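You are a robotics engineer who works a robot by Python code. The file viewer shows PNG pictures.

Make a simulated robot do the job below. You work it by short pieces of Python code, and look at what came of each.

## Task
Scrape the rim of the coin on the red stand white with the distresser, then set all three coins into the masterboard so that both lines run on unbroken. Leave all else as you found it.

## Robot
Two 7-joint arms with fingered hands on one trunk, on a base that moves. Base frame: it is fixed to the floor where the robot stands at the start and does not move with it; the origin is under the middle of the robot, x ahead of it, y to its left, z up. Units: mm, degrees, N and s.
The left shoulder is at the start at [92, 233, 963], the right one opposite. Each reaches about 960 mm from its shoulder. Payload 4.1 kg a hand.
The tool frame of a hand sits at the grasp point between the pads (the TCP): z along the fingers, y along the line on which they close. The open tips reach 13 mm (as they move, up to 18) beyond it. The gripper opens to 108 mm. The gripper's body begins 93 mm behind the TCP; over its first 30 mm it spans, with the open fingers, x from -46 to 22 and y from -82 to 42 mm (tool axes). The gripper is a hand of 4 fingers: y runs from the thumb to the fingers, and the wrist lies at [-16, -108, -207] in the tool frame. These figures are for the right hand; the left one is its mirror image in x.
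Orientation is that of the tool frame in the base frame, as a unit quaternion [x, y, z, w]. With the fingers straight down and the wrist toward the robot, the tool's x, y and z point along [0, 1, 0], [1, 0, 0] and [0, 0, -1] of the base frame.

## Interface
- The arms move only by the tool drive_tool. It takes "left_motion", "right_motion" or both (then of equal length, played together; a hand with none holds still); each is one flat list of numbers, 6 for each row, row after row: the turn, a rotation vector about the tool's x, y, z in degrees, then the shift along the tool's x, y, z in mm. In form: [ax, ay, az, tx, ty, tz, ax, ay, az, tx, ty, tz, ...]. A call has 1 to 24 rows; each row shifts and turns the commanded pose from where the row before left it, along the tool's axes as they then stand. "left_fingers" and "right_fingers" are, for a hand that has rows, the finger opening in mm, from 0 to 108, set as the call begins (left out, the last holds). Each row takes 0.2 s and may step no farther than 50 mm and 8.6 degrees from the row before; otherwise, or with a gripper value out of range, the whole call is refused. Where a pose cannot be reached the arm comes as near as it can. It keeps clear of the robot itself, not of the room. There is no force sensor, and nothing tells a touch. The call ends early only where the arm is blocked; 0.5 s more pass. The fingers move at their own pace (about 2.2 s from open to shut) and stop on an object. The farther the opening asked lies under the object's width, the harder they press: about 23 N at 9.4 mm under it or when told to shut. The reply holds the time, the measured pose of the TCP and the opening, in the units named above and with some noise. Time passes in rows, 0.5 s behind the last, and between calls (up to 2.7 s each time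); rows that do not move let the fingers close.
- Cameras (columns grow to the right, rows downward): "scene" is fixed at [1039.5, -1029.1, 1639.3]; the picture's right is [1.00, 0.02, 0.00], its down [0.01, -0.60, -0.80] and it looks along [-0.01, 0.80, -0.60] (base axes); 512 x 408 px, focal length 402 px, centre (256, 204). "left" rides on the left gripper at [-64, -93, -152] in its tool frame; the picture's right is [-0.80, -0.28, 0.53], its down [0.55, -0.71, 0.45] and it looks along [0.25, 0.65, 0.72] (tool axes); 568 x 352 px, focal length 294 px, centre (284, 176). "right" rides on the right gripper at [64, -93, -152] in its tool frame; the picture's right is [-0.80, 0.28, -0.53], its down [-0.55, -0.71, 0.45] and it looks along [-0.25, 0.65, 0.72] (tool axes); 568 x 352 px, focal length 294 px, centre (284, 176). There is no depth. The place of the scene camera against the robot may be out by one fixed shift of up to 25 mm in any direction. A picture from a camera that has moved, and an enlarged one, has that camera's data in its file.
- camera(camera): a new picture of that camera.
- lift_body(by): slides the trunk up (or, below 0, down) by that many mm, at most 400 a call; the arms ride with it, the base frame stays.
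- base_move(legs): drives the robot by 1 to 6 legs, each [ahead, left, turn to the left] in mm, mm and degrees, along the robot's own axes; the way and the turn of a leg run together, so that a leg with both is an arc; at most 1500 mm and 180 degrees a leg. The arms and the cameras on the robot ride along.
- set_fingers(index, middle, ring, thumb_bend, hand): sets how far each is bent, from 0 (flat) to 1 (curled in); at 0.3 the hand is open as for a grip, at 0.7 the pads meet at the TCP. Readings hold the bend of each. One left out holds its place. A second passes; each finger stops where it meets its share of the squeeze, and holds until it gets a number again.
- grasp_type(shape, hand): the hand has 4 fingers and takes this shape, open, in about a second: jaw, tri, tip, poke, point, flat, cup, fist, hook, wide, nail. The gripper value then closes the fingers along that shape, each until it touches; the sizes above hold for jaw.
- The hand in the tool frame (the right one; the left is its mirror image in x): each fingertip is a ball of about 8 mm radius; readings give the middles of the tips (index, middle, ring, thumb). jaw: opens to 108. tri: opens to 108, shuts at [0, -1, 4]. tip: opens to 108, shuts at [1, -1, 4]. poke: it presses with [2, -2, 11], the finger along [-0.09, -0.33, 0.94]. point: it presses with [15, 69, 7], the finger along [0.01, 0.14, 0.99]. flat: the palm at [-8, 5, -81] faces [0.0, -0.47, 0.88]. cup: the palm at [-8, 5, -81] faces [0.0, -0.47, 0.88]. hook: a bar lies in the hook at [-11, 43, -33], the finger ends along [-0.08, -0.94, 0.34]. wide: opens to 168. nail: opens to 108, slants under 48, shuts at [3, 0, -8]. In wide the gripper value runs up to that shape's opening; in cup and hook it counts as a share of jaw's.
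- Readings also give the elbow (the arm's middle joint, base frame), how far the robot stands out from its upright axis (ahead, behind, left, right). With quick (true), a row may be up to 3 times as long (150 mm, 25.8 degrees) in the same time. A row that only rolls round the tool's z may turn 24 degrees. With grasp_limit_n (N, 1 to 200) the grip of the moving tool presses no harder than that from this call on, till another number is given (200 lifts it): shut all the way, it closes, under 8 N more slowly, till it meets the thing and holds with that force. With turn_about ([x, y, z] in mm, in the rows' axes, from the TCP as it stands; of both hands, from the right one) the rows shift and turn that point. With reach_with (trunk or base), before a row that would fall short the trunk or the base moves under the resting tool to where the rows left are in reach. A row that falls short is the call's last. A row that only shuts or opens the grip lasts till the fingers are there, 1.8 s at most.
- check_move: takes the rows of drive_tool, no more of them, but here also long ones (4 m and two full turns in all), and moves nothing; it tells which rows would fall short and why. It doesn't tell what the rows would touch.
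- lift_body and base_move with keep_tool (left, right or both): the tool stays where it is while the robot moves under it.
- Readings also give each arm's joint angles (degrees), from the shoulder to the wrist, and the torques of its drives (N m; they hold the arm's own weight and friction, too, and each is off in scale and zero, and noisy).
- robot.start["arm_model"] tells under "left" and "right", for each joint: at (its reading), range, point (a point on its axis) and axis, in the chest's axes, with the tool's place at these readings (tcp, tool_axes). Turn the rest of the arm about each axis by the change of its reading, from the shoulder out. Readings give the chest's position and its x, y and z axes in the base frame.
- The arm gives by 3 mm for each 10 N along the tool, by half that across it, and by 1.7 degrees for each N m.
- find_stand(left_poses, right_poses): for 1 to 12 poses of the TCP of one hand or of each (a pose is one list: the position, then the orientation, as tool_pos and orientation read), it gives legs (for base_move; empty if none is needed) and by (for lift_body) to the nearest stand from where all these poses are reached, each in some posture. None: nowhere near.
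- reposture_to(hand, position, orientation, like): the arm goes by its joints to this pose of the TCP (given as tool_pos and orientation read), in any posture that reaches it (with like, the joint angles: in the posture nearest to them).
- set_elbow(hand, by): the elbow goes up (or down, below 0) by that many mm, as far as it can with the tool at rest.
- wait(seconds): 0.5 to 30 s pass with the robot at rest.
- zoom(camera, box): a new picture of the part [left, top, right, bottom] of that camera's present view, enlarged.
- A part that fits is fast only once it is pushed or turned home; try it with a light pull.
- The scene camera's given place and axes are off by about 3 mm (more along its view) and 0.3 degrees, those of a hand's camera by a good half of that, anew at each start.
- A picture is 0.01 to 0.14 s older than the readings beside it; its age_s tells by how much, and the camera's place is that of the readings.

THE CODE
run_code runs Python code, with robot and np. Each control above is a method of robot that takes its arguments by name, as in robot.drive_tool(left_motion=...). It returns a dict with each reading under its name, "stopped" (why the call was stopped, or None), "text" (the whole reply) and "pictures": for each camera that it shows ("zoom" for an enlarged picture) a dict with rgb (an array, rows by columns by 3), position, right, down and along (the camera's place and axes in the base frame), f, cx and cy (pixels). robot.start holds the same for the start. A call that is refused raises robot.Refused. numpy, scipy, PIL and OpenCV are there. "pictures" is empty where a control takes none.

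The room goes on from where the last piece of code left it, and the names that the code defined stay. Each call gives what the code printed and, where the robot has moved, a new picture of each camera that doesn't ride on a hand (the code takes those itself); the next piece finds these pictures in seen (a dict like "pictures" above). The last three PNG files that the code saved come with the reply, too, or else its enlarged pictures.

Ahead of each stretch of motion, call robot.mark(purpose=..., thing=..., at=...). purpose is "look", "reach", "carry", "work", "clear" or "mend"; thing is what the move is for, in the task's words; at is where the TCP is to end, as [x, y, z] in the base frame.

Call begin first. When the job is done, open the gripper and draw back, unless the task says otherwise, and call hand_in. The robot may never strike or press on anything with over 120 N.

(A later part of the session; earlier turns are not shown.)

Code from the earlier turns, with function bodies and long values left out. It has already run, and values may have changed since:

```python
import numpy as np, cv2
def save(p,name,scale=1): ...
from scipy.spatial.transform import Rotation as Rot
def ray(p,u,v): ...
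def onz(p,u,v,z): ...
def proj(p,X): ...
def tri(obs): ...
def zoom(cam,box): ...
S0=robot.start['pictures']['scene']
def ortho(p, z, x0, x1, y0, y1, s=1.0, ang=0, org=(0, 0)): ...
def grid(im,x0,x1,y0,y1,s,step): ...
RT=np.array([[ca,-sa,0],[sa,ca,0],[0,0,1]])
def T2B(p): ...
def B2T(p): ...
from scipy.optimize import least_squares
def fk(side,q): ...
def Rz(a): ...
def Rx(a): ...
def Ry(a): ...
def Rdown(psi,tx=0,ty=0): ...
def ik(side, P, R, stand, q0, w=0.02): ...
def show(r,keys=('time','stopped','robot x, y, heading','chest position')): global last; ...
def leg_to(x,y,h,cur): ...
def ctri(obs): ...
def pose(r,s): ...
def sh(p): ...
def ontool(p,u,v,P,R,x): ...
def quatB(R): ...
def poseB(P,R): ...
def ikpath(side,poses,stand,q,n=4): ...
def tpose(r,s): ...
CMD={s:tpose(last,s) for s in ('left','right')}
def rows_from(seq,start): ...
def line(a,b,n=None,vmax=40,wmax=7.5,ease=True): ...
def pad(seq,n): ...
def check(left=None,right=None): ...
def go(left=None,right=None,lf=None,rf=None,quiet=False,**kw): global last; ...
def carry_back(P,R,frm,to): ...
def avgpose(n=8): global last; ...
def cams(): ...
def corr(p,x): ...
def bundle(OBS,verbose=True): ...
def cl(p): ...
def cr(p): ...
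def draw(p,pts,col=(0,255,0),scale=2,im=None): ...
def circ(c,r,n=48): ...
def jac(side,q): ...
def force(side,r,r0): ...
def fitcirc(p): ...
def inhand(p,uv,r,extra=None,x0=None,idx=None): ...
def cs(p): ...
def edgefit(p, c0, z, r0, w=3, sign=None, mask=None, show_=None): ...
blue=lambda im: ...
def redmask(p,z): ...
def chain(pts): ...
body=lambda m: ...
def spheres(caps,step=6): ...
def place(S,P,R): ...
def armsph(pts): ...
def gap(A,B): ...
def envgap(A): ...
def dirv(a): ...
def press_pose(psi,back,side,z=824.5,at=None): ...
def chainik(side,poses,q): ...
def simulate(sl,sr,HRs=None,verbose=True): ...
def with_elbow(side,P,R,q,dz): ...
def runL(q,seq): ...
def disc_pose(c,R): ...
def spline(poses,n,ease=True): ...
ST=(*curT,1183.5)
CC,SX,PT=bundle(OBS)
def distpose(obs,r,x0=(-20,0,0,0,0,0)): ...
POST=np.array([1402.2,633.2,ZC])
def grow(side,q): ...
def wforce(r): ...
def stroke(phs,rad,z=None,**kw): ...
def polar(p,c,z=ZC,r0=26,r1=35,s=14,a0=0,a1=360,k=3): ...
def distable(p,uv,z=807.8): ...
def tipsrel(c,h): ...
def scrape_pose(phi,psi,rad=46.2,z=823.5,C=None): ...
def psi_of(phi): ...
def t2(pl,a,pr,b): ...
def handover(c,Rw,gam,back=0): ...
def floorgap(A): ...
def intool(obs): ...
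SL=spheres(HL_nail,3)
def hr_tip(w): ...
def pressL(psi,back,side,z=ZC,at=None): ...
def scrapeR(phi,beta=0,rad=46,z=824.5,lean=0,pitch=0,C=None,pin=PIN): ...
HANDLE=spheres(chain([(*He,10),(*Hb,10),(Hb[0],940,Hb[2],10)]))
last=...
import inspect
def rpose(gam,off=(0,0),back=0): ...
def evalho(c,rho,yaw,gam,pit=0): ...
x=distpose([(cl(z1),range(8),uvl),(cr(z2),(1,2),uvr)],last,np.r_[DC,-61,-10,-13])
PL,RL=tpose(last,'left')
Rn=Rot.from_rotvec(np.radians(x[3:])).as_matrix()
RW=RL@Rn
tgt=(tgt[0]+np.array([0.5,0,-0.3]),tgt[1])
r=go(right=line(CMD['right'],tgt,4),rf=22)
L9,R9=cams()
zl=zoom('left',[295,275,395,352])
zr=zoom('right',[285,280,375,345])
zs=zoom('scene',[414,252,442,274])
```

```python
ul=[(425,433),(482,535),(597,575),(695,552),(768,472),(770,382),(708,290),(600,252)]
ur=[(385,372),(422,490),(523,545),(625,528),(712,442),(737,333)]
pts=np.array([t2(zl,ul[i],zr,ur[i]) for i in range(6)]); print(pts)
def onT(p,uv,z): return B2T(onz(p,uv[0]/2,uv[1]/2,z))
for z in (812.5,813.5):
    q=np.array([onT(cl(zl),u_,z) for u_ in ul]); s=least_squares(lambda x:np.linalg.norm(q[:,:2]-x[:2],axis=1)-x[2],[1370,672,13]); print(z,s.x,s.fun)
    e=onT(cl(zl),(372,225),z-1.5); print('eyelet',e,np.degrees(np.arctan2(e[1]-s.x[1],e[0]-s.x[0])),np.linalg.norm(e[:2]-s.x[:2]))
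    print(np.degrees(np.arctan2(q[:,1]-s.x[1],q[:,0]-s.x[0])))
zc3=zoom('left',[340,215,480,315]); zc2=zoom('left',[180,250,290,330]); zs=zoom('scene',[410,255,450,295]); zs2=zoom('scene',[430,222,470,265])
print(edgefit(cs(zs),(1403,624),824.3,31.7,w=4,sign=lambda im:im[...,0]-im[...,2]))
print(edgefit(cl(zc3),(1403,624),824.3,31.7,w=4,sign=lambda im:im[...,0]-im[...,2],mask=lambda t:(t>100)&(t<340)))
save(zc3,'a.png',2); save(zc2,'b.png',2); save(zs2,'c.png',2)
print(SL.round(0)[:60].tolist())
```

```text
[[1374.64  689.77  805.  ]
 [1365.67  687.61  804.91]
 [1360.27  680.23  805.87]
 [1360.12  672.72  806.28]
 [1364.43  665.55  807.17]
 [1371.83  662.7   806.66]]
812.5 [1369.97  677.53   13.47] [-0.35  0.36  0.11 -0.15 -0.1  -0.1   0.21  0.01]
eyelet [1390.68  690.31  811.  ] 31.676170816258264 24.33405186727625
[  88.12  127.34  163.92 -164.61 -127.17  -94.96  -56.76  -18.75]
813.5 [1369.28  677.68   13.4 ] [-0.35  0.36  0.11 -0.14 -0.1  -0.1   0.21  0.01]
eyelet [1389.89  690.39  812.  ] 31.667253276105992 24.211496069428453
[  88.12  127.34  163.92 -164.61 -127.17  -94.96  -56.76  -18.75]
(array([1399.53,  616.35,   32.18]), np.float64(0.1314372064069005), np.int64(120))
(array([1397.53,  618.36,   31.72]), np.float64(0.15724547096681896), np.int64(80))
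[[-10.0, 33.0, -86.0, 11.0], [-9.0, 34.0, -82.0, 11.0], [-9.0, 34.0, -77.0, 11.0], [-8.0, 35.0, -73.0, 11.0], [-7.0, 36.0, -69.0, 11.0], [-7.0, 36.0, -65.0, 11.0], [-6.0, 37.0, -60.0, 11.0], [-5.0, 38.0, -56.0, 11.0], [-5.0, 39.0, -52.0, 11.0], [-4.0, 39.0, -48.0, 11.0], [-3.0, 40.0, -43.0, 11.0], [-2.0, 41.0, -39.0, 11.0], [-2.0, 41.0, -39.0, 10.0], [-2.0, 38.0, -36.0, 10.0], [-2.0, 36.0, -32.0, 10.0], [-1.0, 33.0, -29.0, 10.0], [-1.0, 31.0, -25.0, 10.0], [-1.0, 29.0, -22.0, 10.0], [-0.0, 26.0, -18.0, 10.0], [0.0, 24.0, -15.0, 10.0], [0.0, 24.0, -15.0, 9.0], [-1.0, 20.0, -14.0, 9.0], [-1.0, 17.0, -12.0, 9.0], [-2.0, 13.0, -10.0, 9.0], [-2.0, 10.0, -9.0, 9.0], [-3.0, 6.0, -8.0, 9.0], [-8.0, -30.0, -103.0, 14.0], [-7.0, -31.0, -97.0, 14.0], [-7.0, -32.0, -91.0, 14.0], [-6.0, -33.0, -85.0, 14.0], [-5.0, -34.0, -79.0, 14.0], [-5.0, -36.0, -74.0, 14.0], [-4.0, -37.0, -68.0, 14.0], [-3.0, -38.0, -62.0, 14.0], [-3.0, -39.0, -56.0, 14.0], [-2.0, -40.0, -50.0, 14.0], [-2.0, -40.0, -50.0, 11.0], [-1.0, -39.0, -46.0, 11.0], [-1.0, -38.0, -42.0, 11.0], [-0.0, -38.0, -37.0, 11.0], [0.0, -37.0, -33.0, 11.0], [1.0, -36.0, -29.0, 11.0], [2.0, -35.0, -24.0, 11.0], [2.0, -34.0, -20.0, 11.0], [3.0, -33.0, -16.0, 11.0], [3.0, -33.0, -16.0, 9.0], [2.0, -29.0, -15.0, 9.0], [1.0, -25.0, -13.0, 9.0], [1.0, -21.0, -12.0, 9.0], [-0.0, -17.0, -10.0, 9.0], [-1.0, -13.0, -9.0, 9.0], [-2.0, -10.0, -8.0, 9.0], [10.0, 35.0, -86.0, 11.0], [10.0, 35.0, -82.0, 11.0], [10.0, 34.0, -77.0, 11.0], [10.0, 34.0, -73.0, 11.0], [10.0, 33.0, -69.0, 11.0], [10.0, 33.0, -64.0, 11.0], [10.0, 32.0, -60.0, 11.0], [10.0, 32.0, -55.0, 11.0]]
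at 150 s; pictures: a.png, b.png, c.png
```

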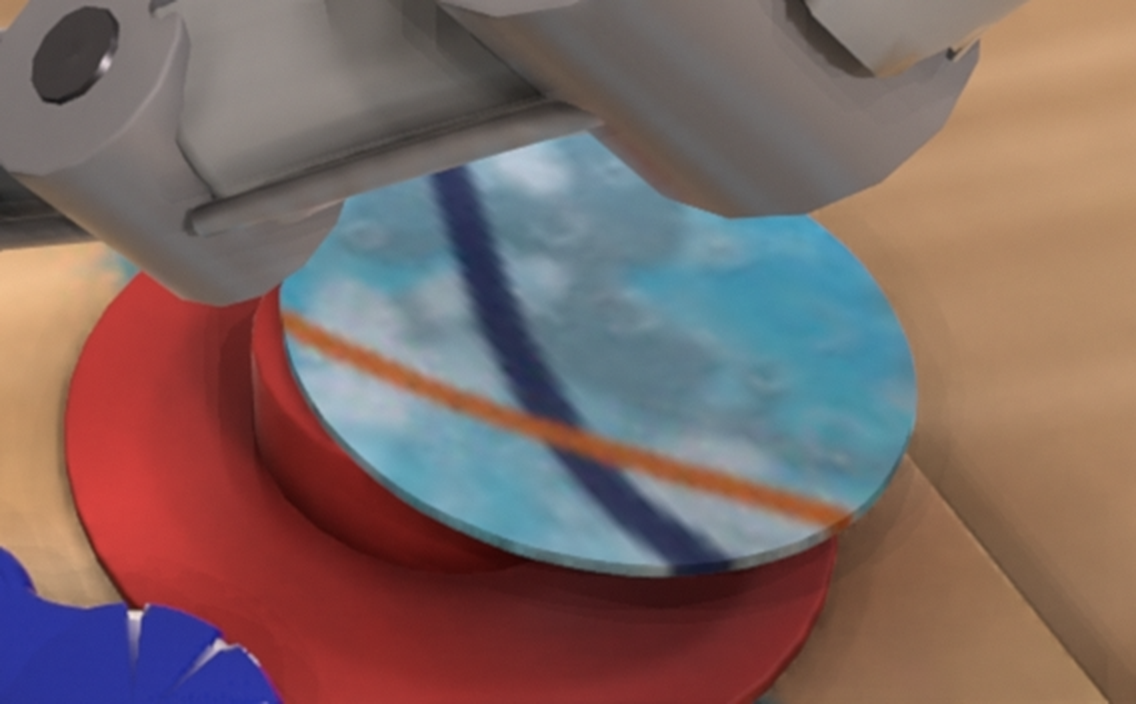

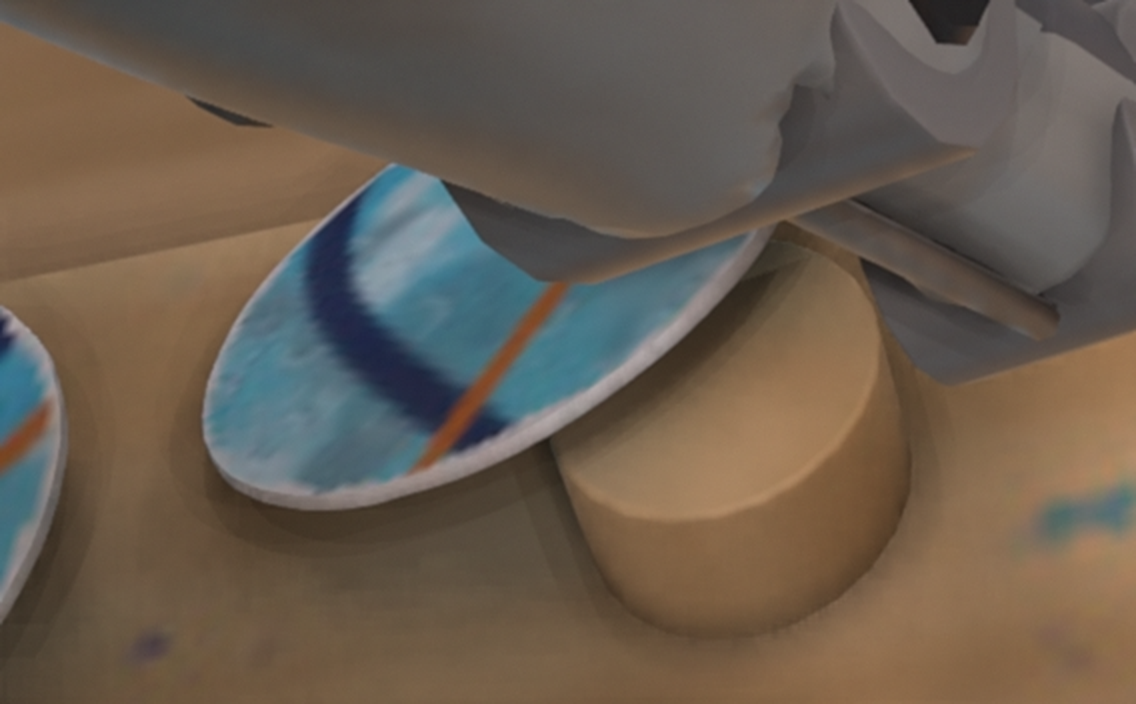

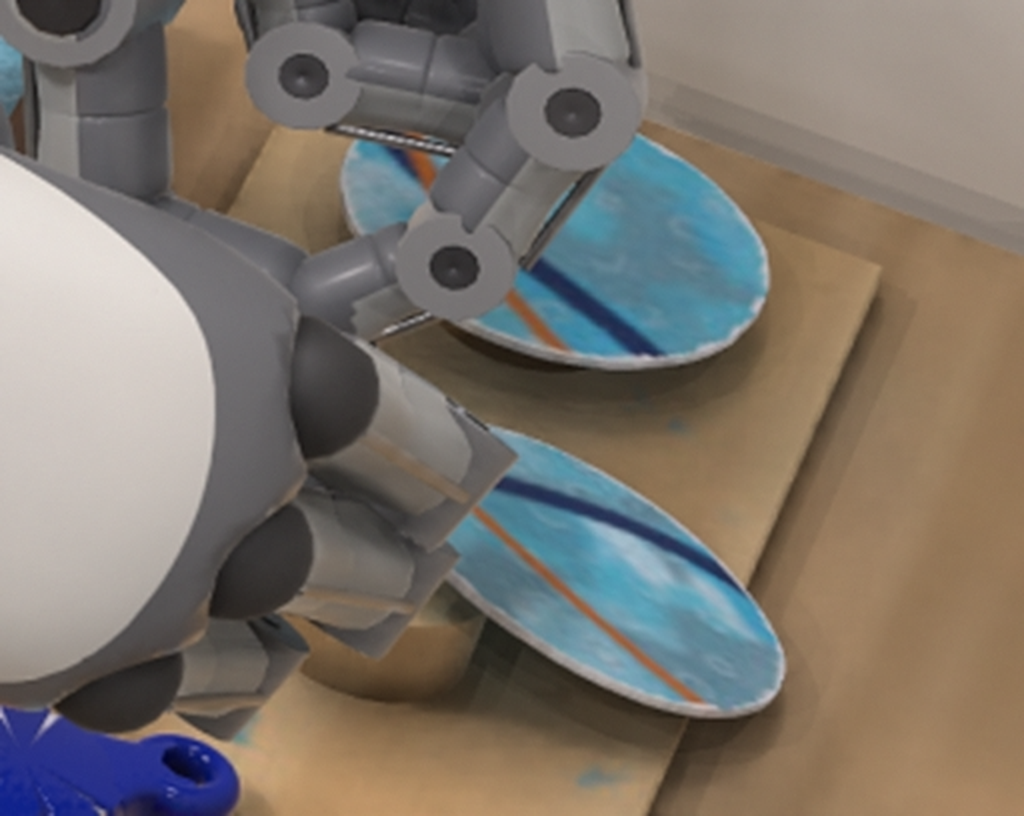

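```python
print(onT(cr(zr),(553,355),814), [onT(cr(zr),u_,813).round(1) for u_ in ur])
zs=zoom('scene',[414,252,442,274])
print('scene centre',onT(cs(zs),(388,368),814),'eyelet',onT(cs(zs),(668,387),813.5))
print(SL[60:].round(0).tolist())
print(last['left_fingertips'])
```

```text
[1368.42  674.03  814.  ] [array([1370. ,  686.8,  813. ]), array([1361.4,  684.8,  813. ]), array([1356.6,  677.9,  813. ]), array([1356.5,  670.7,  813. ]), array([1361.1,  663.9,  813. ]), array([1368.,  661.,  813.])]
scene centre [1368.59  678.9   814.  ] eyelet [1389.3   691.42  813.5 ]
[[10.0, 31.0, -51.0, 11.0], [10.0, 31.0, -47.0, 11.0], [10.0, 30.0, -42.0, 11.0], [10.0, 30.0, -38.0, 11.0], [10.0, 30.0, -38.0, 10.0], [10.0, 26.0, -38.0, 10.0], [10.0, 21.0, -39.0, 10.0], [10.0, 16.0, -39.0, 10.0], [10.0, 12.0, -39.0, 10.0], [10.0, 8.0, -40.0, 10.0], [10.0, 3.0, -40.0, 10.0], [32.0, 30.0, -88.0, 11.0], [32.0, 29.0, -84.0, 11.0], [31.0, 29.0, -79.0, 11.0], [31.0, 28.0, -75.0, 11.0], [31.0, 28.0, -71.0, 11.0], [30.0, 27.0, -67.0, 11.0], [30.0, 27.0, -62.0, 11.0], [29.0, 26.0, -58.0, 11.0], [29.0, 26.0, -54.0, 11.0], [29.0, 25.0, -50.0, 11.0], [28.0, 25.0, -45.0, 11.0], [28.0, 24.0, -41.0, 11.0], [28.0, 24.0, -41.0, 10.0], [28.0, 20.0, -42.0, 10.0], [28.0, 15.0, -43.0, 10.0], [28.0, 10.0, -44.0, 10.0], [27.0, 6.0, -44.0, 10.0], [27.0, 2.0, -45.0, 10.0], [27.0, -3.0, -46.0, 10.0], [-5.0, 22.0, -94.0, 20.0], [-4.0, 15.0, -99.0, 20.0], [-4.0, 7.0, -103.0, 20.0], [-3.0, -0.0, -108.0, 20.0], [-3.0, -8.0, -112.0, 20.0], [-2.0, -15.0, -117.0, 20.0], [-2.0, -23.0, -121.0, 20.0], [-1.0, -30.0, -126.0, 20.0], [-1.0, -38.0, -130.0, 20.0], [0.0, -45.0, -135.0, 20.0], [30.0, 20.0, -94.0, 20.0], [29.0, 13.0, -99.0, 20.0], [29.0, 6.0, -103.0, 20.0], [28.0, -2.0, -108.0, 20.0], [28.0, -9.0, -112.0, 20.0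], [27.0, -16.0, -117.0, 20.0], [27.0, -23.0, -121.0, 20.0], [26.0, -31.0, -126.0, 20.0], [26.0, -38.0, -130.0, 20.0], [25.0, -45.0, -135.0, 20.0], [16.0, -62.0, -150.0, 48.0], [16.0, -77.0, -169.0, 48.0], [16.0, -93.0, -188.0, 48.0], [16.0, -108.0, -207.0, 48.0], [-64.0, -98.0, -158.0, 22.0], [-60.0, -108.0, -168.0, 22.0]]
[[-4.3, 3.0, -8.5], [9.5, -2.6, -63.8], [26.8, -4.2, -70.9], [-1.7, -6.7, -7.9]]
at 152 s; pictures: 268_zoom.png
```

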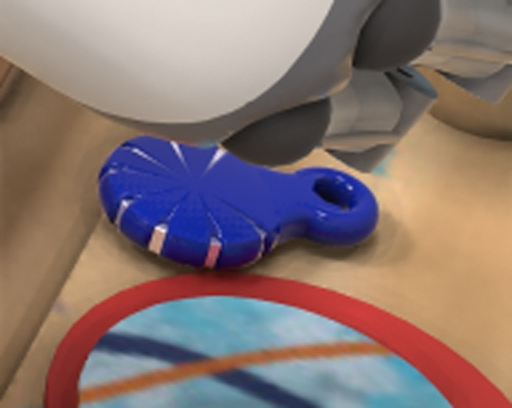

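```python
print(CC)
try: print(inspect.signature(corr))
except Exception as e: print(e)
zl=zoom('left',[300,225,470,345]); zr=zoom('right',[290,240,460,345]); zs=zoom('scene',[408,250,452,296])
red=lambda im:im[...,1]
for nm,p,c,m in (('L',zl,cl,lambda t:(t>70)&(t<250)&~((t>115)&(t<150))),('R',zr,cr,lambda t:(t>150)&(t<250)),('S',zs,cs,lambda t:(t<230)|(t>300))):
    print(nm,'corr',edgefit(c(p),POST,807.0,41,w=5,sign=red,mask=m),'raw',edgefit(p,POST,807.0,41,w=5,sign=red,mask=m))
print(edgefit(cs(zs),(1399,617),824.3,31.7,w=3,sign=lambda im:im[...,0]-im[...,2]))
save(zl,'a.png',2); save(zr,'b.png',2); save(zs,'c.png',2)
```

```text
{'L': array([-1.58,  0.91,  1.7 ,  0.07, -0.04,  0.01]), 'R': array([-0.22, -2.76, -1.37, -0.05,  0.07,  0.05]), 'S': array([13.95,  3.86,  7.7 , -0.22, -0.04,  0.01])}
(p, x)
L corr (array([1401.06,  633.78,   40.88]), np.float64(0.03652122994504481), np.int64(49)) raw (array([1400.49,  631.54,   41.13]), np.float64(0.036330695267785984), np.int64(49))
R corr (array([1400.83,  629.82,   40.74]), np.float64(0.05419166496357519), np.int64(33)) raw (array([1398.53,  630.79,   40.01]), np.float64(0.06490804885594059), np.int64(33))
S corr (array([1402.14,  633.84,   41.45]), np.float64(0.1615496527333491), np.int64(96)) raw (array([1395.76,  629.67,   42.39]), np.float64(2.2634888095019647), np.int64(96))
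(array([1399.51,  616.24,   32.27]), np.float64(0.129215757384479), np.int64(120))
at 154 s; pictures: a.png, b.png, c.png
```

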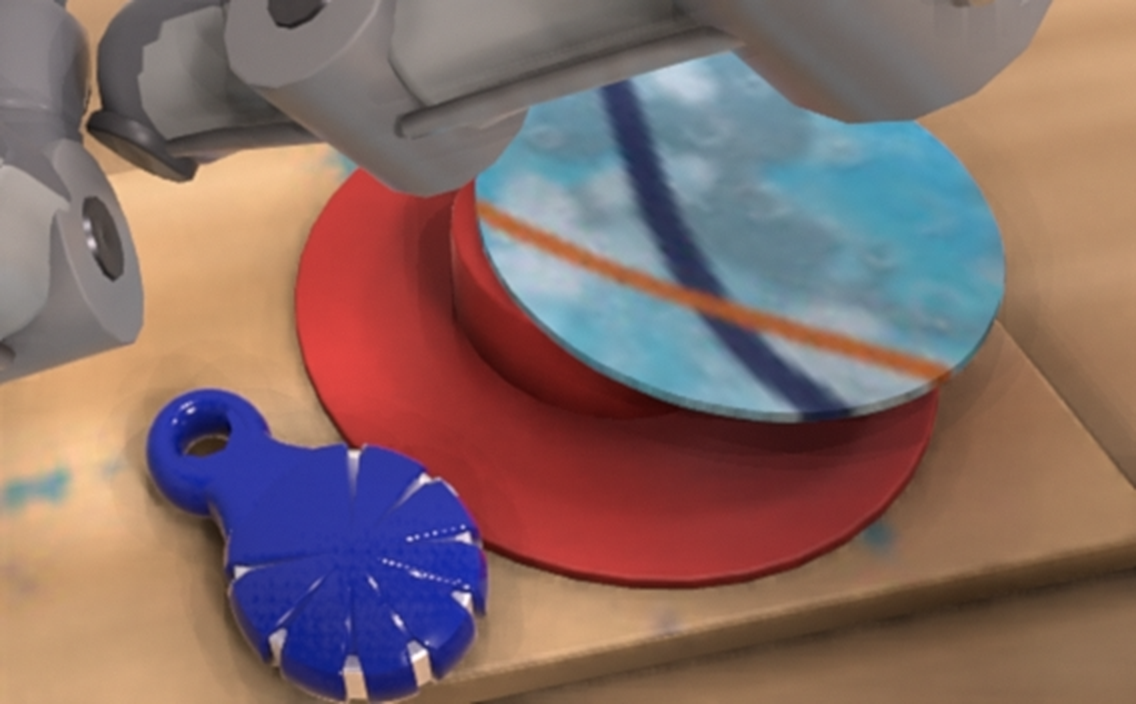

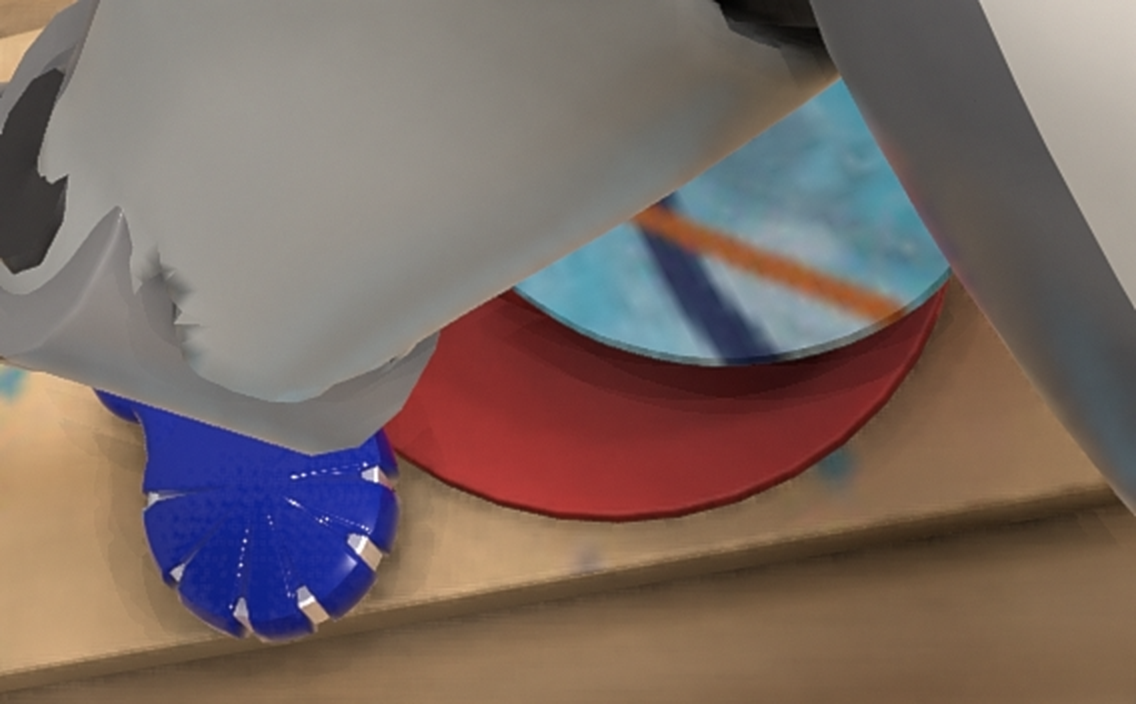

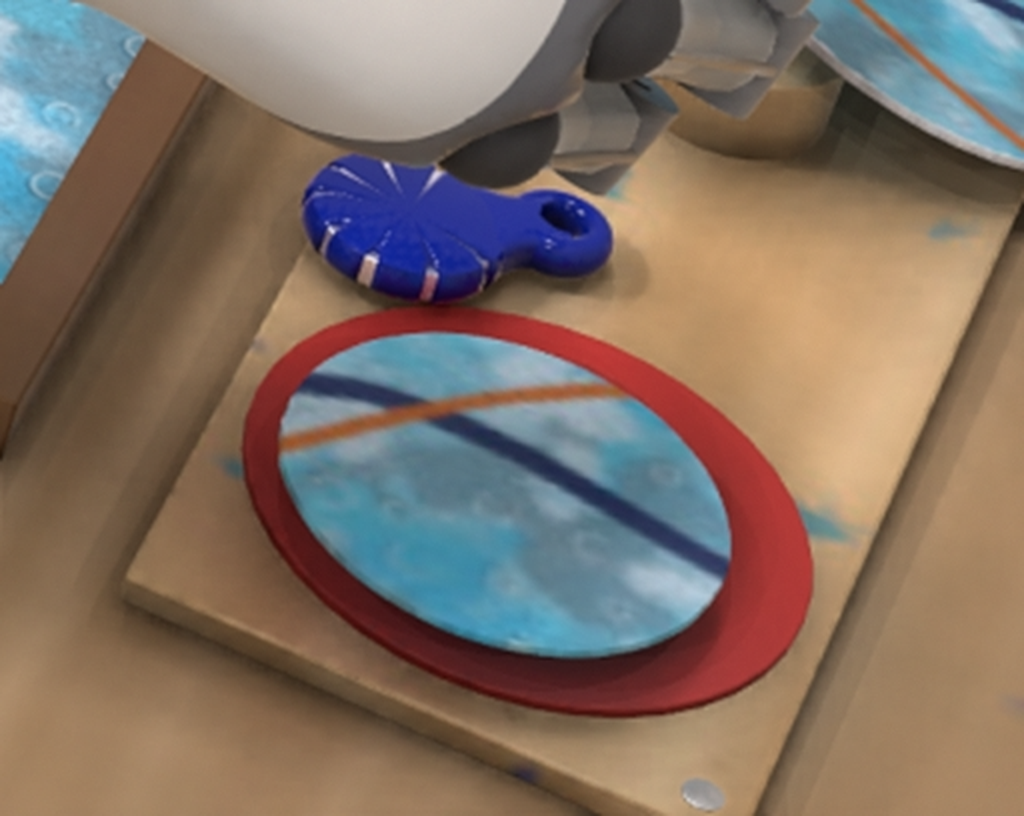

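```python
def edgepts(p,c,z,r0,w,inside,outside,sign):
    th=np.radians(np.arange(0,360,4)); rs=np.arange(r0-w,r0+w,0.05)
    X=np.stack([c[0]+np.outer(np.cos(th),rs),c[1]+np.outer(np.sin(th),rs),np.full((len(th),len(rs)),z)],-1)
    XB=(RT@X.reshape(-1,3).T).T
    if ((XB-np.array(p['position']))@np.array(p['along'])).min()<20: return np.zeros((0,2))
    uv=proj(p,XB).reshape(len(th),len(rs),2).astype(np.float32)
    im=cv2.remap(p['rgb'].astype(np.float32),uv[...,0]-0.5,uv[...,1]-0.5,cv2.INTER_LINEAR)
    im=cv2.GaussianBlur(im,(0,0),sigmaX=3,sigmaY=0.1); g=np.gradient(sign(im),axis=1); k=g.argmax(1); o=[]
    H,W=p['rgb'].shape[:2]
    for i in range(len(th)):
        if k[i]<36 or k[i]>len(rs)-37: continue
        if uv[i,:,0].min()<1 or uv[i,:,1].min()<1 or uv[i,:,0].max()>W-1 or uv[i,:,1].max()>H-1: continue
        if inside(im[i,k[i]-35]) and outside(im[i,k[i]+35]): o.append(uv[i,k[i]])
    return np.array(o).reshape(-1,2)
isred=lambda c:c[0]>2*c[1] and c[0]>70
iswood=lambda c:c[0]>1.12*c[1] and c[0]<1.6*c[1] and c[1]>1.15*c[2]
zlR,zrR,zsR=zl,zr,zs
pics={k:v for k,v in globals().items() if isinstance(v,dict) and 'rgb' in v and 'position' in v}
spos=np.array(S0['position']); OBS=[]; seenid=set()
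for k,p in pics.items():
    if id(p) in seenid: continue
    seenid.add(id(p))
    if np.linalg.norm(np.array(p['position'])-spos)<1: cam='S'
    elif k[0]=='L' or k.startswith('zl'): cam='L'
    elif k[0]=='R' or k.startswith('zr'): cam='R'
    else: continue
    e=edgepts(corr(p,CC[cam]),POST,807,41,6,isred,iswood,lambda im:im[...,1])
    if len(e)>=12:
        q=np.array([B2T(onz(corr(p,CC[cam]),u_,v_,807)) for u_,v_ in e]); s=least_squares(lambda x:np.linalg.norm(q[:,:2]-x,axis=1)-41,POST[:2],loss='cauchy',f_scale=0.3)
        OBS.append((k,cam,p,e)); print(k,cam,len(e),round(p['f']),s.x,np.median(np.abs(s.fun)).round(2),B2T(p['position']).round())
```

```text
p S 82 3568 [1402.09  632.83] 0.15 [1440. -259. 1639.]
S0 S 19 402 [1402.23  633.44] 0.26 [1440. -259. 1639.]
zB S 17 2248 [1401.84  633.93] 0.05 [1440. -259. 1639.]
zC S 61 2052 [1401.97  632.87] 0.13 [1440. -259. 1639.]
zD S 63 4104 [1402.02  632.76] 0.08 [1440. -259. 1639.]
L1 L 35 294 [1402.85  633.  ] 0.32 [ 957.  444. 1434.]
R1 R 32 294 [1401.71  633.48] 0.26 [ 998.   75. 1350.]
zl L 38 863 [1401.22  633.77] 0.08 [1238.  704. 1005.]
zr R 22 983 [1401.13  629.83] 0.03 [1263.  618. 1031.]
zr2 R 50 1393 [1401.45  633.02] 0.08 [ 998.   75. 1350.]
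zl3 L 59 863 [1401.65  633.25] 0.16 [ 957.  444. 1434.]
zl4 L 61 2302 [1401.63  633.32] 0.07 [ 957.  444. 1434.]
Lx L 32 294 [1401.34  633.22] 0.42 [ 958.  445. 1432.]
Rx_ R 31 294 [1401.87  632.26] 0.27 [1000.   75. 1350.]
S2 S 20 402 [1402.3   633.45] 0.31 [1440. -259. 1639.]
L2 L 14 294 [1402.49  633.09] 0.08 [1378.  616. 1085.]
zr3 R 60 1345 [1401.99  632.79] 0.07 [1224.  429. 1121.]
zrb R 58 545 [1402.42  633.88] 0.14 [1223.  429. 1122.]
zl5 L 19 928 [1402.54  632.93] 0.05 [1378.  616. 1085.]
R3 R 56 294 [1401.91  632.76] 0.16 [1224.  429. 1121.]
L4 L 23 294 [1401.2   632.78] 0.08 [1405.  673.  981.]
R4 R 52 294 [1401.93  632.61] 0.18 [1201.  603.  935.]
zr7 R 42 1036 [1401.78  632.64] 0.09 [1201.  603.  935.]
zl7 L 23 681 [1401.14  632.73] 0.04 [1405.  673.  981.]
L5 L 52 294 [1402.03  633.25] 0.1 [1394.  777.  969.]
R5 R 53 294 [1401.89  632.48] 0.15 [1201.  604.  936.]
zl8 L 52 740 [1402.06  633.24] 0.06 [1394.  777.  969.]
zr10 R 41 1036 [1401.68  632.48] 0.11 [1201.  604.  936.]
zl10 L 42 740 [1400.9   633.02] 0.1 [1395.  775.  978.]
zl11 L 42 740 [1400.52  633.18] 0.09 [1394.  775.  978.]
zl12 L 42 575 [1401.16  633.23] 0.05 [1342.  723.  967.]
zr13 R 28 1295 [1402.02  634.  ] 0.24 [1197.  604.  924.]
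zl13 L 39 575 [1402.32  632.59] 0.06 [1300.  703.  967.]
zr14 R 25 1295 [1402.05  633.86] 0.18 [1197.  604.  924.]
zs3 S 42 4320 [1402.13  632.75] 0.05 [1440. -259. 1639.]
zl14 L 41 575 [1401.74  633.32] 0.04 [1313.  711.  966.]
zs4 S 43 4320 [1402.14  632.76] 0.05 [1440. -259. 1639.]
zr15 R 28 1295 [1404.85  633.94] 0.25 [1198.  603.  924.]
zl15 L 45 575 [1401.6   632.07] 0.05 [1350.  718.  967.]
zs5 S 42 4320 [1402.13  632.76] 0.05 [1440. -259. 1639.]
L6 L 25 294 [1401.49  633.86] 0.08 [1387.  679.  988.]
zs6 S 14 4104 [1402.28  633.4 ] 0.09 [1440. -259. 1639.]
zr17 R 16 1480 [1407.61  634.83] 0.14 [1198.  603.  924.]
zs7 S 36 4104 [1402.22  632.83] 0.07 [1440. -259. 1639.]
zl17 L 45 609 [1402.08  633.25] 0.05 [1354.  715.  980.]
zs8 S 16 2525 [1402.25  632.86] 0.12 [1440. -259. 1639.]
zl18 L 24 518 [1402.04  633.46] 0.05 [1335.  704.  978.]
zr18 R 23 690 [1405.85  634.47] 0.33 [1198.  603.  924.]
R7 R 45 294 [1404.53  633.46] 0.18 [1198.  603.  924.]
L7 L 40 294 [1402.08  633.51] 0.06 [1335.  704.  978.]
L8 L 53 294 [1401.27  633.76] 0.12 [1239.  703. 1004.]
R8 R 38 294 [1401.08  630.49] 0.08 [1263.  608. 1128.]
S S 21 402 [1401.88  633.74] 0.26 [1440. -259. 1639.]
L9 L 37 294 [1401.23  633.71] 0.14 [1238.  704. 1005.]
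R9 R 22 294 [1401.15  629.74] 0.05 [1263.  618. 1031.]
at 154 s; pictures: none, as the robot has not moved
```

```python
use=[o for o in OBS if o[0] in ('R1','zr','zr2','Rx_','zr3','zrb','R3','R4','zr7','R5','zr10','R8','R9','zB','zC','zD','zs3','zs7','S','zl','zl3','zl4','L2','zl5','L4','zl7','zl8','zl10','zl12','zl13','zl14','zl15','zl17','zl18','L7','L8','L9')]
def onzv(p,uv,z):
    d=np.array(p['along'])+np.outer((uv[:,0]-p['cx'])/p['f'],p['right'])+np.outer((uv[:,1]-p['cy'])/p['f'],p['down']); P=np.array(p['position'])
    return (P+d*((z-P[2])/d[:,2])[:,None])@RT
print(onzv(cl(zl),np.array([[100.,100]]),807),B2T(onz(cl(zl),100,100,807)))
def f(x,det=False):
    C={'L':x[0:6],'R':x[6:12],'S':x[12:18]}; o=[]
    for k,cam,p,e in use:
        q=onzv(corr(p,C[cam]),e,x[20]); d=np.linalg.norm(q[:,:2]-x[18:20],axis=1)-x[21]
        dist=np.linalg.norm(B2T(p['position'])-POST); sg=0.25+dist*0.0006
        o.append(np.clip(d,-4,4)/sg*np.sqrt(3/len(e)))
        if det:
            s=least_squares(lambda y:np.linalg.norm(q[:,:2]-y,axis=1)-x[21],x[18:20],loss='cauchy',f_scale=0.3); print(k,(s.x-x[18:20]).round(1),end='; ')
    o+=[x[0:3]/1.7,x[3:6]/0.17,x[6:9]/1.7,x[9:12]/0.17,(x[12:15]-CC['S'][:3])/3,(x[15:18]-CC['S'][3:])/0.2,[(x[20]-807)/1]]
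    return np.concatenate(o)
x0=np.r_[CC['L'],CC['R'],CC['S'],POST[:2],807,41]
s=least_squares(f,x0,loss='soft_l1'); print(s.x); f(s.x,True); print(s.cost,0.5*np.sum(2*(np.sqrt(1+f(x0)**2)-1)))
for k in ('R8','R9','R4','R3'): print(k,(RT.T@np.array([pics[k][a_] for a_ in ('right','down','along')]).T).T)
```

```text
[[1435.96  681.56  807.  ]] [1435.96  681.56  807.  ]
[  -0.61    1.55    1.84    0.04   -0.05   -0.02   -1.6    -2.55   -0.96   -0.17    0.03    0.17   13.92    3.87    8.55   -0.25   -0.07    0.01 1401.1
  633.13  805.87   41.11]
zB [-0.   0.7]; zC [ 0.  -0.1]; zD [ 0.1 -0.2]; R1 [0.1 0.4]; zl [ 0.1 -0.3]; zr [ 0.3 -1.3]; zr2 [-0.2 -0.1]; zl3 [-0.  -0.1]; zl4 [-0.  0.]; Rx_ [ 0.3 -0.9]; L2 [0.6 0.2]; zr3 [-0.7  0. ]; zrb [-0.2  1.1]; zl5 [0.6 0. ]; R3 [-0.7 -0.1]; L4 [-0.1  0.4]; R4 [-0.1 -0.2]; zr7 [-0.2 -0.2]; zl7 [-0.2  0.3]; R5 [-0.1 -0.4]; zl8 [0.6 0.5]; zr10 [-0.3 -0.4]; zl10 [-0.5  0.3]; zl12 [-0.5  0.3]; zl13 [ 0.7 -0.5]; zs3 [ 0.1 -0.3]; zl14 [0.1 0.3]; zl15 [-0.  -0.8]; zs7 [ 0.2 -0.2]; zl17 [0.3 0.1]; zl18 [0.3 0.2]; L7 [0.3 0.3]; L8 [ 0.1 -0.3]; R8 [-0.3 -0.7]; S [-0.2  0.7]; L9 [ 0.1 -0.4]; R9 [ 0.3 -1.4]; 58.26334811091365 145.6944672477893
R8 [[-0.04 -1.   -0.07]
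 [-0.76  0.08 -0.65]
 [ 0.65  0.02 -0.76]]
R9 [[ 0.   -0.92 -0.39]
 [-0.64  0.3  -0.7 ]
 [ 0.77  0.25 -0.59]]
R4 [[ 0.44 -0.58  0.69]
 [-0.24 -0.82 -0.53]
 [ 0.86  0.07 -0.5 ]]
R3 [[ 0.83 -0.49  0.28]
 [-0.16 -0.68 -0.72]
 [ 0.54  0.55 -0.64]]
at 154 s; pictures: none, as the robot has not moved
```

```python
CCold=dict(CC); CC['L'],CC['R'],CC['S']=s.x[0:6].copy(),s.x[6:12].copy(),s.x[12:18].copy(); POST=np.array([1401.1,633.1,824.3])
zl=zoom('left',[295,275,395,352]); zr=zoom('right',[285,280,375,345]); zs=zoom('scene',[414,252,442,274])
for z in (812,813):
    q=np.array([onT(cl(zl),u_,z) for u_ in ul]); s1=least_squares(lambda x:np.linalg.norm(q[:,:2]-x[:2],axis=1)-x[2],[1370,672,13]); print('L',z,s1.x,onT(cl(zl),(372,225),z-1.5))
    q=np.array([onT(cr(zr),u_,z) for u_ in ur]); s1=least_squares(lambda x:np.linalg.norm(q[:,:2]-x[:2],axis=1)-x[2],[1370,672,13]); print('R',z,s1.x)
    print('S',onT(cs(zs),(388,368),z+1),onT(cs(zs),(668,387),z+.5))
def hl_nail(w):
    e=w/2
    return spheres(chain([(-10,33,-86,11),(-2,41+e*.45,-39,10.5),(0,24+e*.85,-15-e*.12,10),(-3,7+e,-8,8.5)])+chain([(-8,-30,-103,14),(-2,-40-e*.4,-50,14)])+chain([(-2,-40-e*.4,-50,11),(3,-32-e*.8,-16-e*.1,11),(-2,-9-e,-8,8.5)])
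      +chain([(10,35,-86,11),(10,30,-38,10.5),(10,3,-40,10)])+chain([(32,30,-88,11),(28,24,-41,10.5),(27,-3,-46,10)])+body(-1))
SLn=hl_nail(11); HR8=spheres(hr_tip(8)); HR20=spheres(hr_tip(22))
DC=np.array([-21.6,0,-4.])
for nm,Rd in (('case1',np.eye(3)),('case2',np.diag([1,-1,-1.]))):
    for gam in (0,20,40,55,72,90,108):
        hl,hr=handover((0,0,0),Rd,gam)
        A=place(SLn,*hl); o=[]
        for H in (HR8,HR20):
            B=place(H,*hr); near=np.linalg.norm(B[:,:3],axis=1)<110; o+=[gap(A,B[near]),gap(A,B[~near])]
        print(nm,gam,np.round(o,1))
```

```text
L 812 [1369.35  676.79   13.45] [1390.    689.56  810.5 ]
R 812 [1369.08  676.3    13.  ]
S [1367.74  678.68  813.  ] [1388.44  691.19  812.5 ]
L 813 [1368.67  676.93   13.38] [1389.22  689.63  811.5 ]
R 813 [1368.61  676.04   12.94]
S [1367.84  677.55  814.  ] [1388.52  690.04  813.5 ]
case1 0 [ 5.9 95.6  8.6 95.6]
case1 20 [ 5.4 66.4  8.1 66.4]
case1 40 [ 5.  43.   7.8 43. ]
case1 55 [ 4.8 32.4  7.6 32.4]
case1 72 [ 2.8 34.5  2.8 34.5]
case1 90 [-6.  29.4 -6.  29.4]
case1 108 [ -9.9  21.4 -11.6  21.4]
case2 0 [ 5.7 96.8  8.7 96.8]
case2 20 [ 5.9 84.4  8.9 84.4]
case2 40 [ 6.1 68.5  9.1 68.5]
case2 55 [ 3.2 57.   3.2 57. ]
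case2 72 [-8.8 46.  -8.8 46. ]
case2 90 [-11.8  39.1 -11.8  39.1]
case2 108 [-17.8  39.1 -17.8  39.1]
at 156 s; pictures: 272_zoom.png, 273_zoom.png, 274_zoom.png
```

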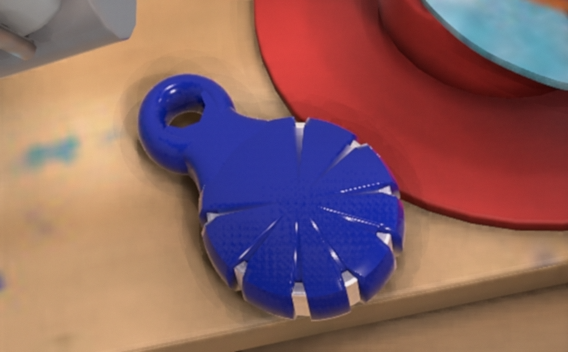

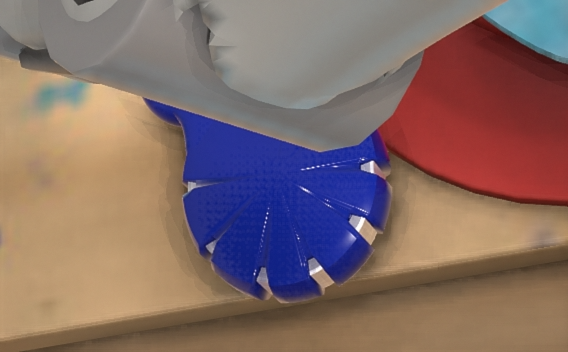

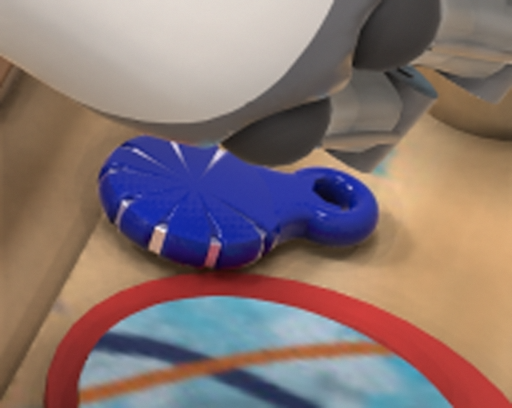

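```python
Rd=np.eye(3); qL0=np.array(last['left_joint angles']); qR0=np.array(last['right_joint angles'])
DCEN=np.array([1368.6,676.8,806]); DA=31.5
def pickL(psi,z=806,s_=19.6): 
    P=DCEN+s_*dirv(DA); P[2]=z; return P,Rdown(psi)
qP,e,pp=ik('left',*pickL(-45),ST,qL0); print(qP,e,pp[3])
def floorgap2(A):
    edge=np.interp(A[:,1],[560,684],[1040,1160])
    g=A[:,2]-A[:,3]-np.where(A[:,1]<520,838,np.where((A[:,0]+A[:,3]>1350)&(A[:,0]-A[:,3]<1460),np.where(A[:,1]>715,835,826),815)); g[A[:,0]+A[:,3]<edge]=200; return g.min()
res=[]
def ang(R1,R2): return np.degrees(Rot.from_matrix(R1.T@R2).magnitude())
for yaw in (-40,-20,0):
  for th in (0,20,40,60):
    for rho in (15,30,45):
      for gam in (0,20,40):
        Rw=Rdown(yaw)@Rx(th)@Ry(-rho)
        if (Rw@[1,0,0])[2]>0: Rw=Rdown(yaw)@Rx(th)@Ry(rho)
        c=(1400,690,885)
        hl,hr=handover(c,Rw,gam)
        qL,eL,pL=ik('left',*hl,ST,qP); qR=qR0
        for p in line(CMD['right'],hr,2): qR,eR,pR=ik('right',*p,ST,qR)
        A=np.vstack([place(SLn,*hl),armsph(pL)]); B=np.vstack([place(HR20,*hr),armsph(pR)])
        res.append((yaw,th,rho,gam,gap(A,B),envgap(A)[0],gap(A,HANDLE),envgap(B)[1],floorgap2(A),floorgap2(B),eL+eR,ang(Rw,Rdown(-45)),ang(hr[1],Rdown(10)),*qL[3:],*qR[3:],Rw[0,2]*100))
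res=np.array(res); ok=(res[:,10]<0.5)&(res[:,5]>20)&(res[:,7]>20)&(res[:,4]>4)
r_=res[ok]; r_=r_[np.argsort(r_[:,11]*2+r_[:,12])]
np.set_printoptions(linewidth=200); print('yaw th rho gam gap wall handle poster floorL floorR e rotL rotR qL4-7 qR4-7'); print(r_[:45].round().astype(int))
```

```text
[ 37.34  20.51 -25.14  92.68  56.82 -82.84 -29.91] 0.008572380604800726 [991.01 762.38 917.21]
yaw th rho gam gap wall handle poster floorL floorR e rotL rotR qL4-7 qR4-7
[[ -20    0   15    0    9   45   69  120   41  -31    0   29  133   91   55  -88   -4  100    6  -91  172   -9]
 [   0    0   15    0    9   77  102   90   44  -21    0   47  119   99   36  -89   13   99   28  -94  159    0]
 [ -20   20   15    0    9   69   60   79   44  -14    0   37  145   78   55 -100    2   98   18  -98  172  -40]
 [   0    0   30    0    9   32   88  133   38   12    0   54  112   95   50  -86   14   92   20 -108  159    0]
 [   0    0   15   20    8   77  102  129   44  -36    0   47  130   99   36  -89   13  101    4  -89  172    0]
 [   0    0   30   20    8   32   88  160   38   -7    0   54  122   95   50  -86   14   94   -1 -102  171    0]
 [ -20   20   30    0    9   23   56  109   38   26    0   46  139   70   65 -100    4   89   16 -112  172  -45]
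 [   0   20   15    0    9   77   82   49   44    0    0   53  130   86   44 -102   20   91   40 -103  163  -33]
 [   0   20   30    0    9   32   78   89   33   33    0   61  122   83   54  -99   23   82   34 -115  162  -30]
 [   0   20   15   20    8   77   82  102   44   -6    0   53  139   86   44 -102   20   96   14 -102  172  -33]
 [   0   20   30   20    8   32   78  141   33   26    0   61  130   83   54  -99   23   88   13 -113  172  -30]
 [   0   40   30    0    9   32   72   44   22   35    0   73  134   65   58 -109   27   69   57 -115  170  -56]]
at 156 s; pictures: none, as the robot has not moved
```

```python
res=[]
for yaw in (-25,-10,5,20):
  for th in (20,40,60,80):
    for rho in (15,30,45):
      for gam in (0,20,40):
        Rw=Rdown(yaw)@Rx(-th)@Ry(-rho)
        if (Rw@[1,0,0])[2]>(Rdown(yaw)@Rx(-th)@Ry(rho))[2,0]: Rw=Rdown(yaw)@Rx(-th)@Ry(rho)
        c=(1400,690,900)
        hl,hr=handover(c,Rw,gam)
        qL,eL,pL=ik('left',*hl,ST,qP); qR,eR,pR=ik('right',*hr,ST,qR0)
        A=np.vstack([place(SLn,*hl),armsph(pL)]); B=np.vstack([place(HR20,*hr),armsph(pR)])
        res.append((yaw,th,rho,gam,gap(A,B),envgap(A)[0],gap(A,HANDLE),envgap(B)[1],floorgap2(A),floorgap2(B),eL+eR,ang(Rw,Rdown(-45)),ang(hr[1],Rdown(10)),*qL[3:],*qR[3:],Rw[0,2]*100))
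res=np.array(res); ok=(res[:,10]<0.5)&(res[:,5]>20)&(res[:,7]>20)&(res[:,4]>4)&(res[:,8]>-25)&(res[:,9]>-35)
r_=res[ok]; r_=r_[np.argsort(r_[:,11]*2+r_[:,12])]
print('yaw th rho gam gap wall handle poster floorL floorR e rotL rotR qL4-7 qR4-7'); print(r_[:55].round().astype(int))
```

```text
yaw th rho gam gap wall handle poster floorL floorR e rotL rotR qL4-7 qR4-7
[[   5   20   15    0    9   92  124  117   56  -28    0   53  105  110   27  -75    5  104   20  -84  153   35]
 [   5   20   30    0    9   46  103  148   46   -7    0   56  100  105   45  -72    4   99   10 -100  154   34]
 [   5   40   30    0    9   48  117  150   30  -27    0   61   95  106   56  -56  -16  101   -7  -88  156   60]
 [   5   20   30   20    8   46  103  158   46  -30    0   56  113  105   45  -72    4   98  -12  -91  169   34]
 [  20   20   30    0    9   93  132  127   49    4    0   69   90  110   24  -71   11   99   24  -97  143   45]
 [  20   40   30    0    9  103  131  132   39  -17    0   71   86  112   33  -53  -10  104    8  -81  146   69]
 [  20   40   45    0    9   60  132  150   27   -8    0   73   83  106   57  -51  -13   99   -4  -95  148   67]
 [  20   20   15    0    9  139  162   75   56  -10    0   67   96  112    6  -74   13  101   36  -83  140   40]
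 [  20   20   45    0    9   54  119  157   43   24    0   73   85  107   43  -67   10   93   12 -109  144   47]
 [  20   40   15    0    9  150  156   90    0  -15    0   72   90  114   10  -52  -11  105   22  -64  142   67]
 [  20   20   30   20    8   93  132  145   49  -30    0   69  103  110   24  -71   11  103    3  -87  157   45]
 [  20   60   45    0    9   59  166  146  -13  -28    0   78   85  100   83  -48  -49   98  -23  -80  157   82]
 [  20   60   30    0    9  105  161  132    7  -31    0   78   85  109   61  -33  -39  102  -13  -63  153   88]
 [  20   20   45   20    8   54  119  159   43  -10    0   73   97  107   43  -67   10   96   -7  -99  157   47]
 [  20   60   15    0    9  156  180   91   -8  -21    0   81   88  112   36  -30  -37  102    0  -45  148   87]
 [  20   20   45   40    8   54  119  167   43  -33    0   73  110  107   43  -67   10   92  -28  -89  172   47]]
at 156 s; pictures: none, as the robot has not moved
```

```python
C3=np.array([1398.3,617.2,824.3])
def discsph(c,r,z,t=0.8,n=72,rings=(1,0.85,0.7,0.5,0.25)):
    return np.array([[c[0]+(r*k-t)*np.cos(a_),c[1]+(r*k-t)*np.sin(a_),z,t] for k in rings for a_ in np.linspace(0,2*np.pi,n,endpoint=False)])
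CO3=discsph(C3,31.75,823.5)
DS=np.vstack([discsph(DCEN,15,810,t=4,rings=(1,)),discsph(DCEN+24*dirv(DA),8,811.5,t=2.5,rings=(1,))])
P2=np.vstack([discsph((1402,743),15,z_,t=1,rings=(1,)) for z_ in (810,816,822)]+[discsph((1410,750),24,828,t=5,rings=(1,))])
for psi in (-58,-52,-46,-40):
    for w in (24,20,11):
        A=place(hl_nail(w),*pickL(psi,807.5)); print(psi,w,'coin3',gap(A,CO3).round(1),'distresser',gap(A,DS).round(1),'post2',gap(A,P2).round(1))
res=[]
for c in ((1300,690,930),(1340,690,925),(1300,640,930),(1370,690,920)):
 for yaw in (10,20,30):
  for th in (25,40):
    for rho in (30,45):
      for gam in (10,):
        Rw=Rdown(yaw)@Rx(-th)@Ry(-rho)
        if (Rw@[1,0,0])[2]>(Rdown(yaw)@Rx(-th)@Ry(rho))[2,0]: Rw=Rdown(yaw)@Rx(-th)@Ry(rho)
        hl,hr=handover(c,Rw,gam)
        qL,eL,pL=ik('left',*hl,ST,qP); qR,eR,pR=ik('right',*hr,ST,qR0)
        A=np.vstack([place(SLn,*hl),armsph(pL)]); B=np.vstack([place(HR20,*hr),armsph(pR)])
        res.append((*c,yaw,th,rho,gam,gap(A,B),envgap(A)[0],gap(A,HANDLE),envgap(B)[1],floorgap2(A),floorgap2(B),eL+eR,ang(Rw,Rdown(-45)),ang(hr[1],Rdown(10)),qL[1],*qL[3:],*qR[3:],pR[3][2]))
print('c yaw th rho gam gap wall handle poster floorL floorR e rotL rotR qL2,4-7 qR4-7 Relbow'); print(np.array(res).round().astype(int))
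```

```text
-58 24 coin3 -1.3 distresser 2.1 post2 15.1
-58 20 coin3 -0.5 distresser 0.8 post2 14.9
-58 11 coin3 1.5 distresser -1.9 post2 14.9
-52 24 coin3 1.0 distresser 1.9 post2 19.4
-52 20 coin3 1.7 distresser 0.6 post2 19.1
-52 11 coin3 3.6 distresser -2.3 post2 18.7
-46 24 coin3 3.8 distresser 0.3 post2 19.6
-46 20 coin3 4.4 distresser -0.9 post2 19.6
-46 11 coin3 6.0 distresser -3.2 post2 19.6
-40 24 coin3 7.1 distresser -1.2 post2 18.8
-40 20 coin3 7.6 distresser -2.4 post2 18.8
-40 11 coin3 8.8 distresser -4.4 post2 18.8
c yaw th rho gam gap wall handle poster floorL floorR e rotL rotR qL2,4-7 qR4-7 Relbow
[[1300  690  930 ... -101  159  858]
 [1300  690  930 ... -114  158  884]
 [1300  690  930 ...  -91  162  844]
 ...
 [1370  690  920 ... -103  145  894]
 [1370  690  920 ...  -74  148  869]
 [1370  690  920 ...  -89  149  873]]
at 156 s; pictures: none, as the robot has not moved
```

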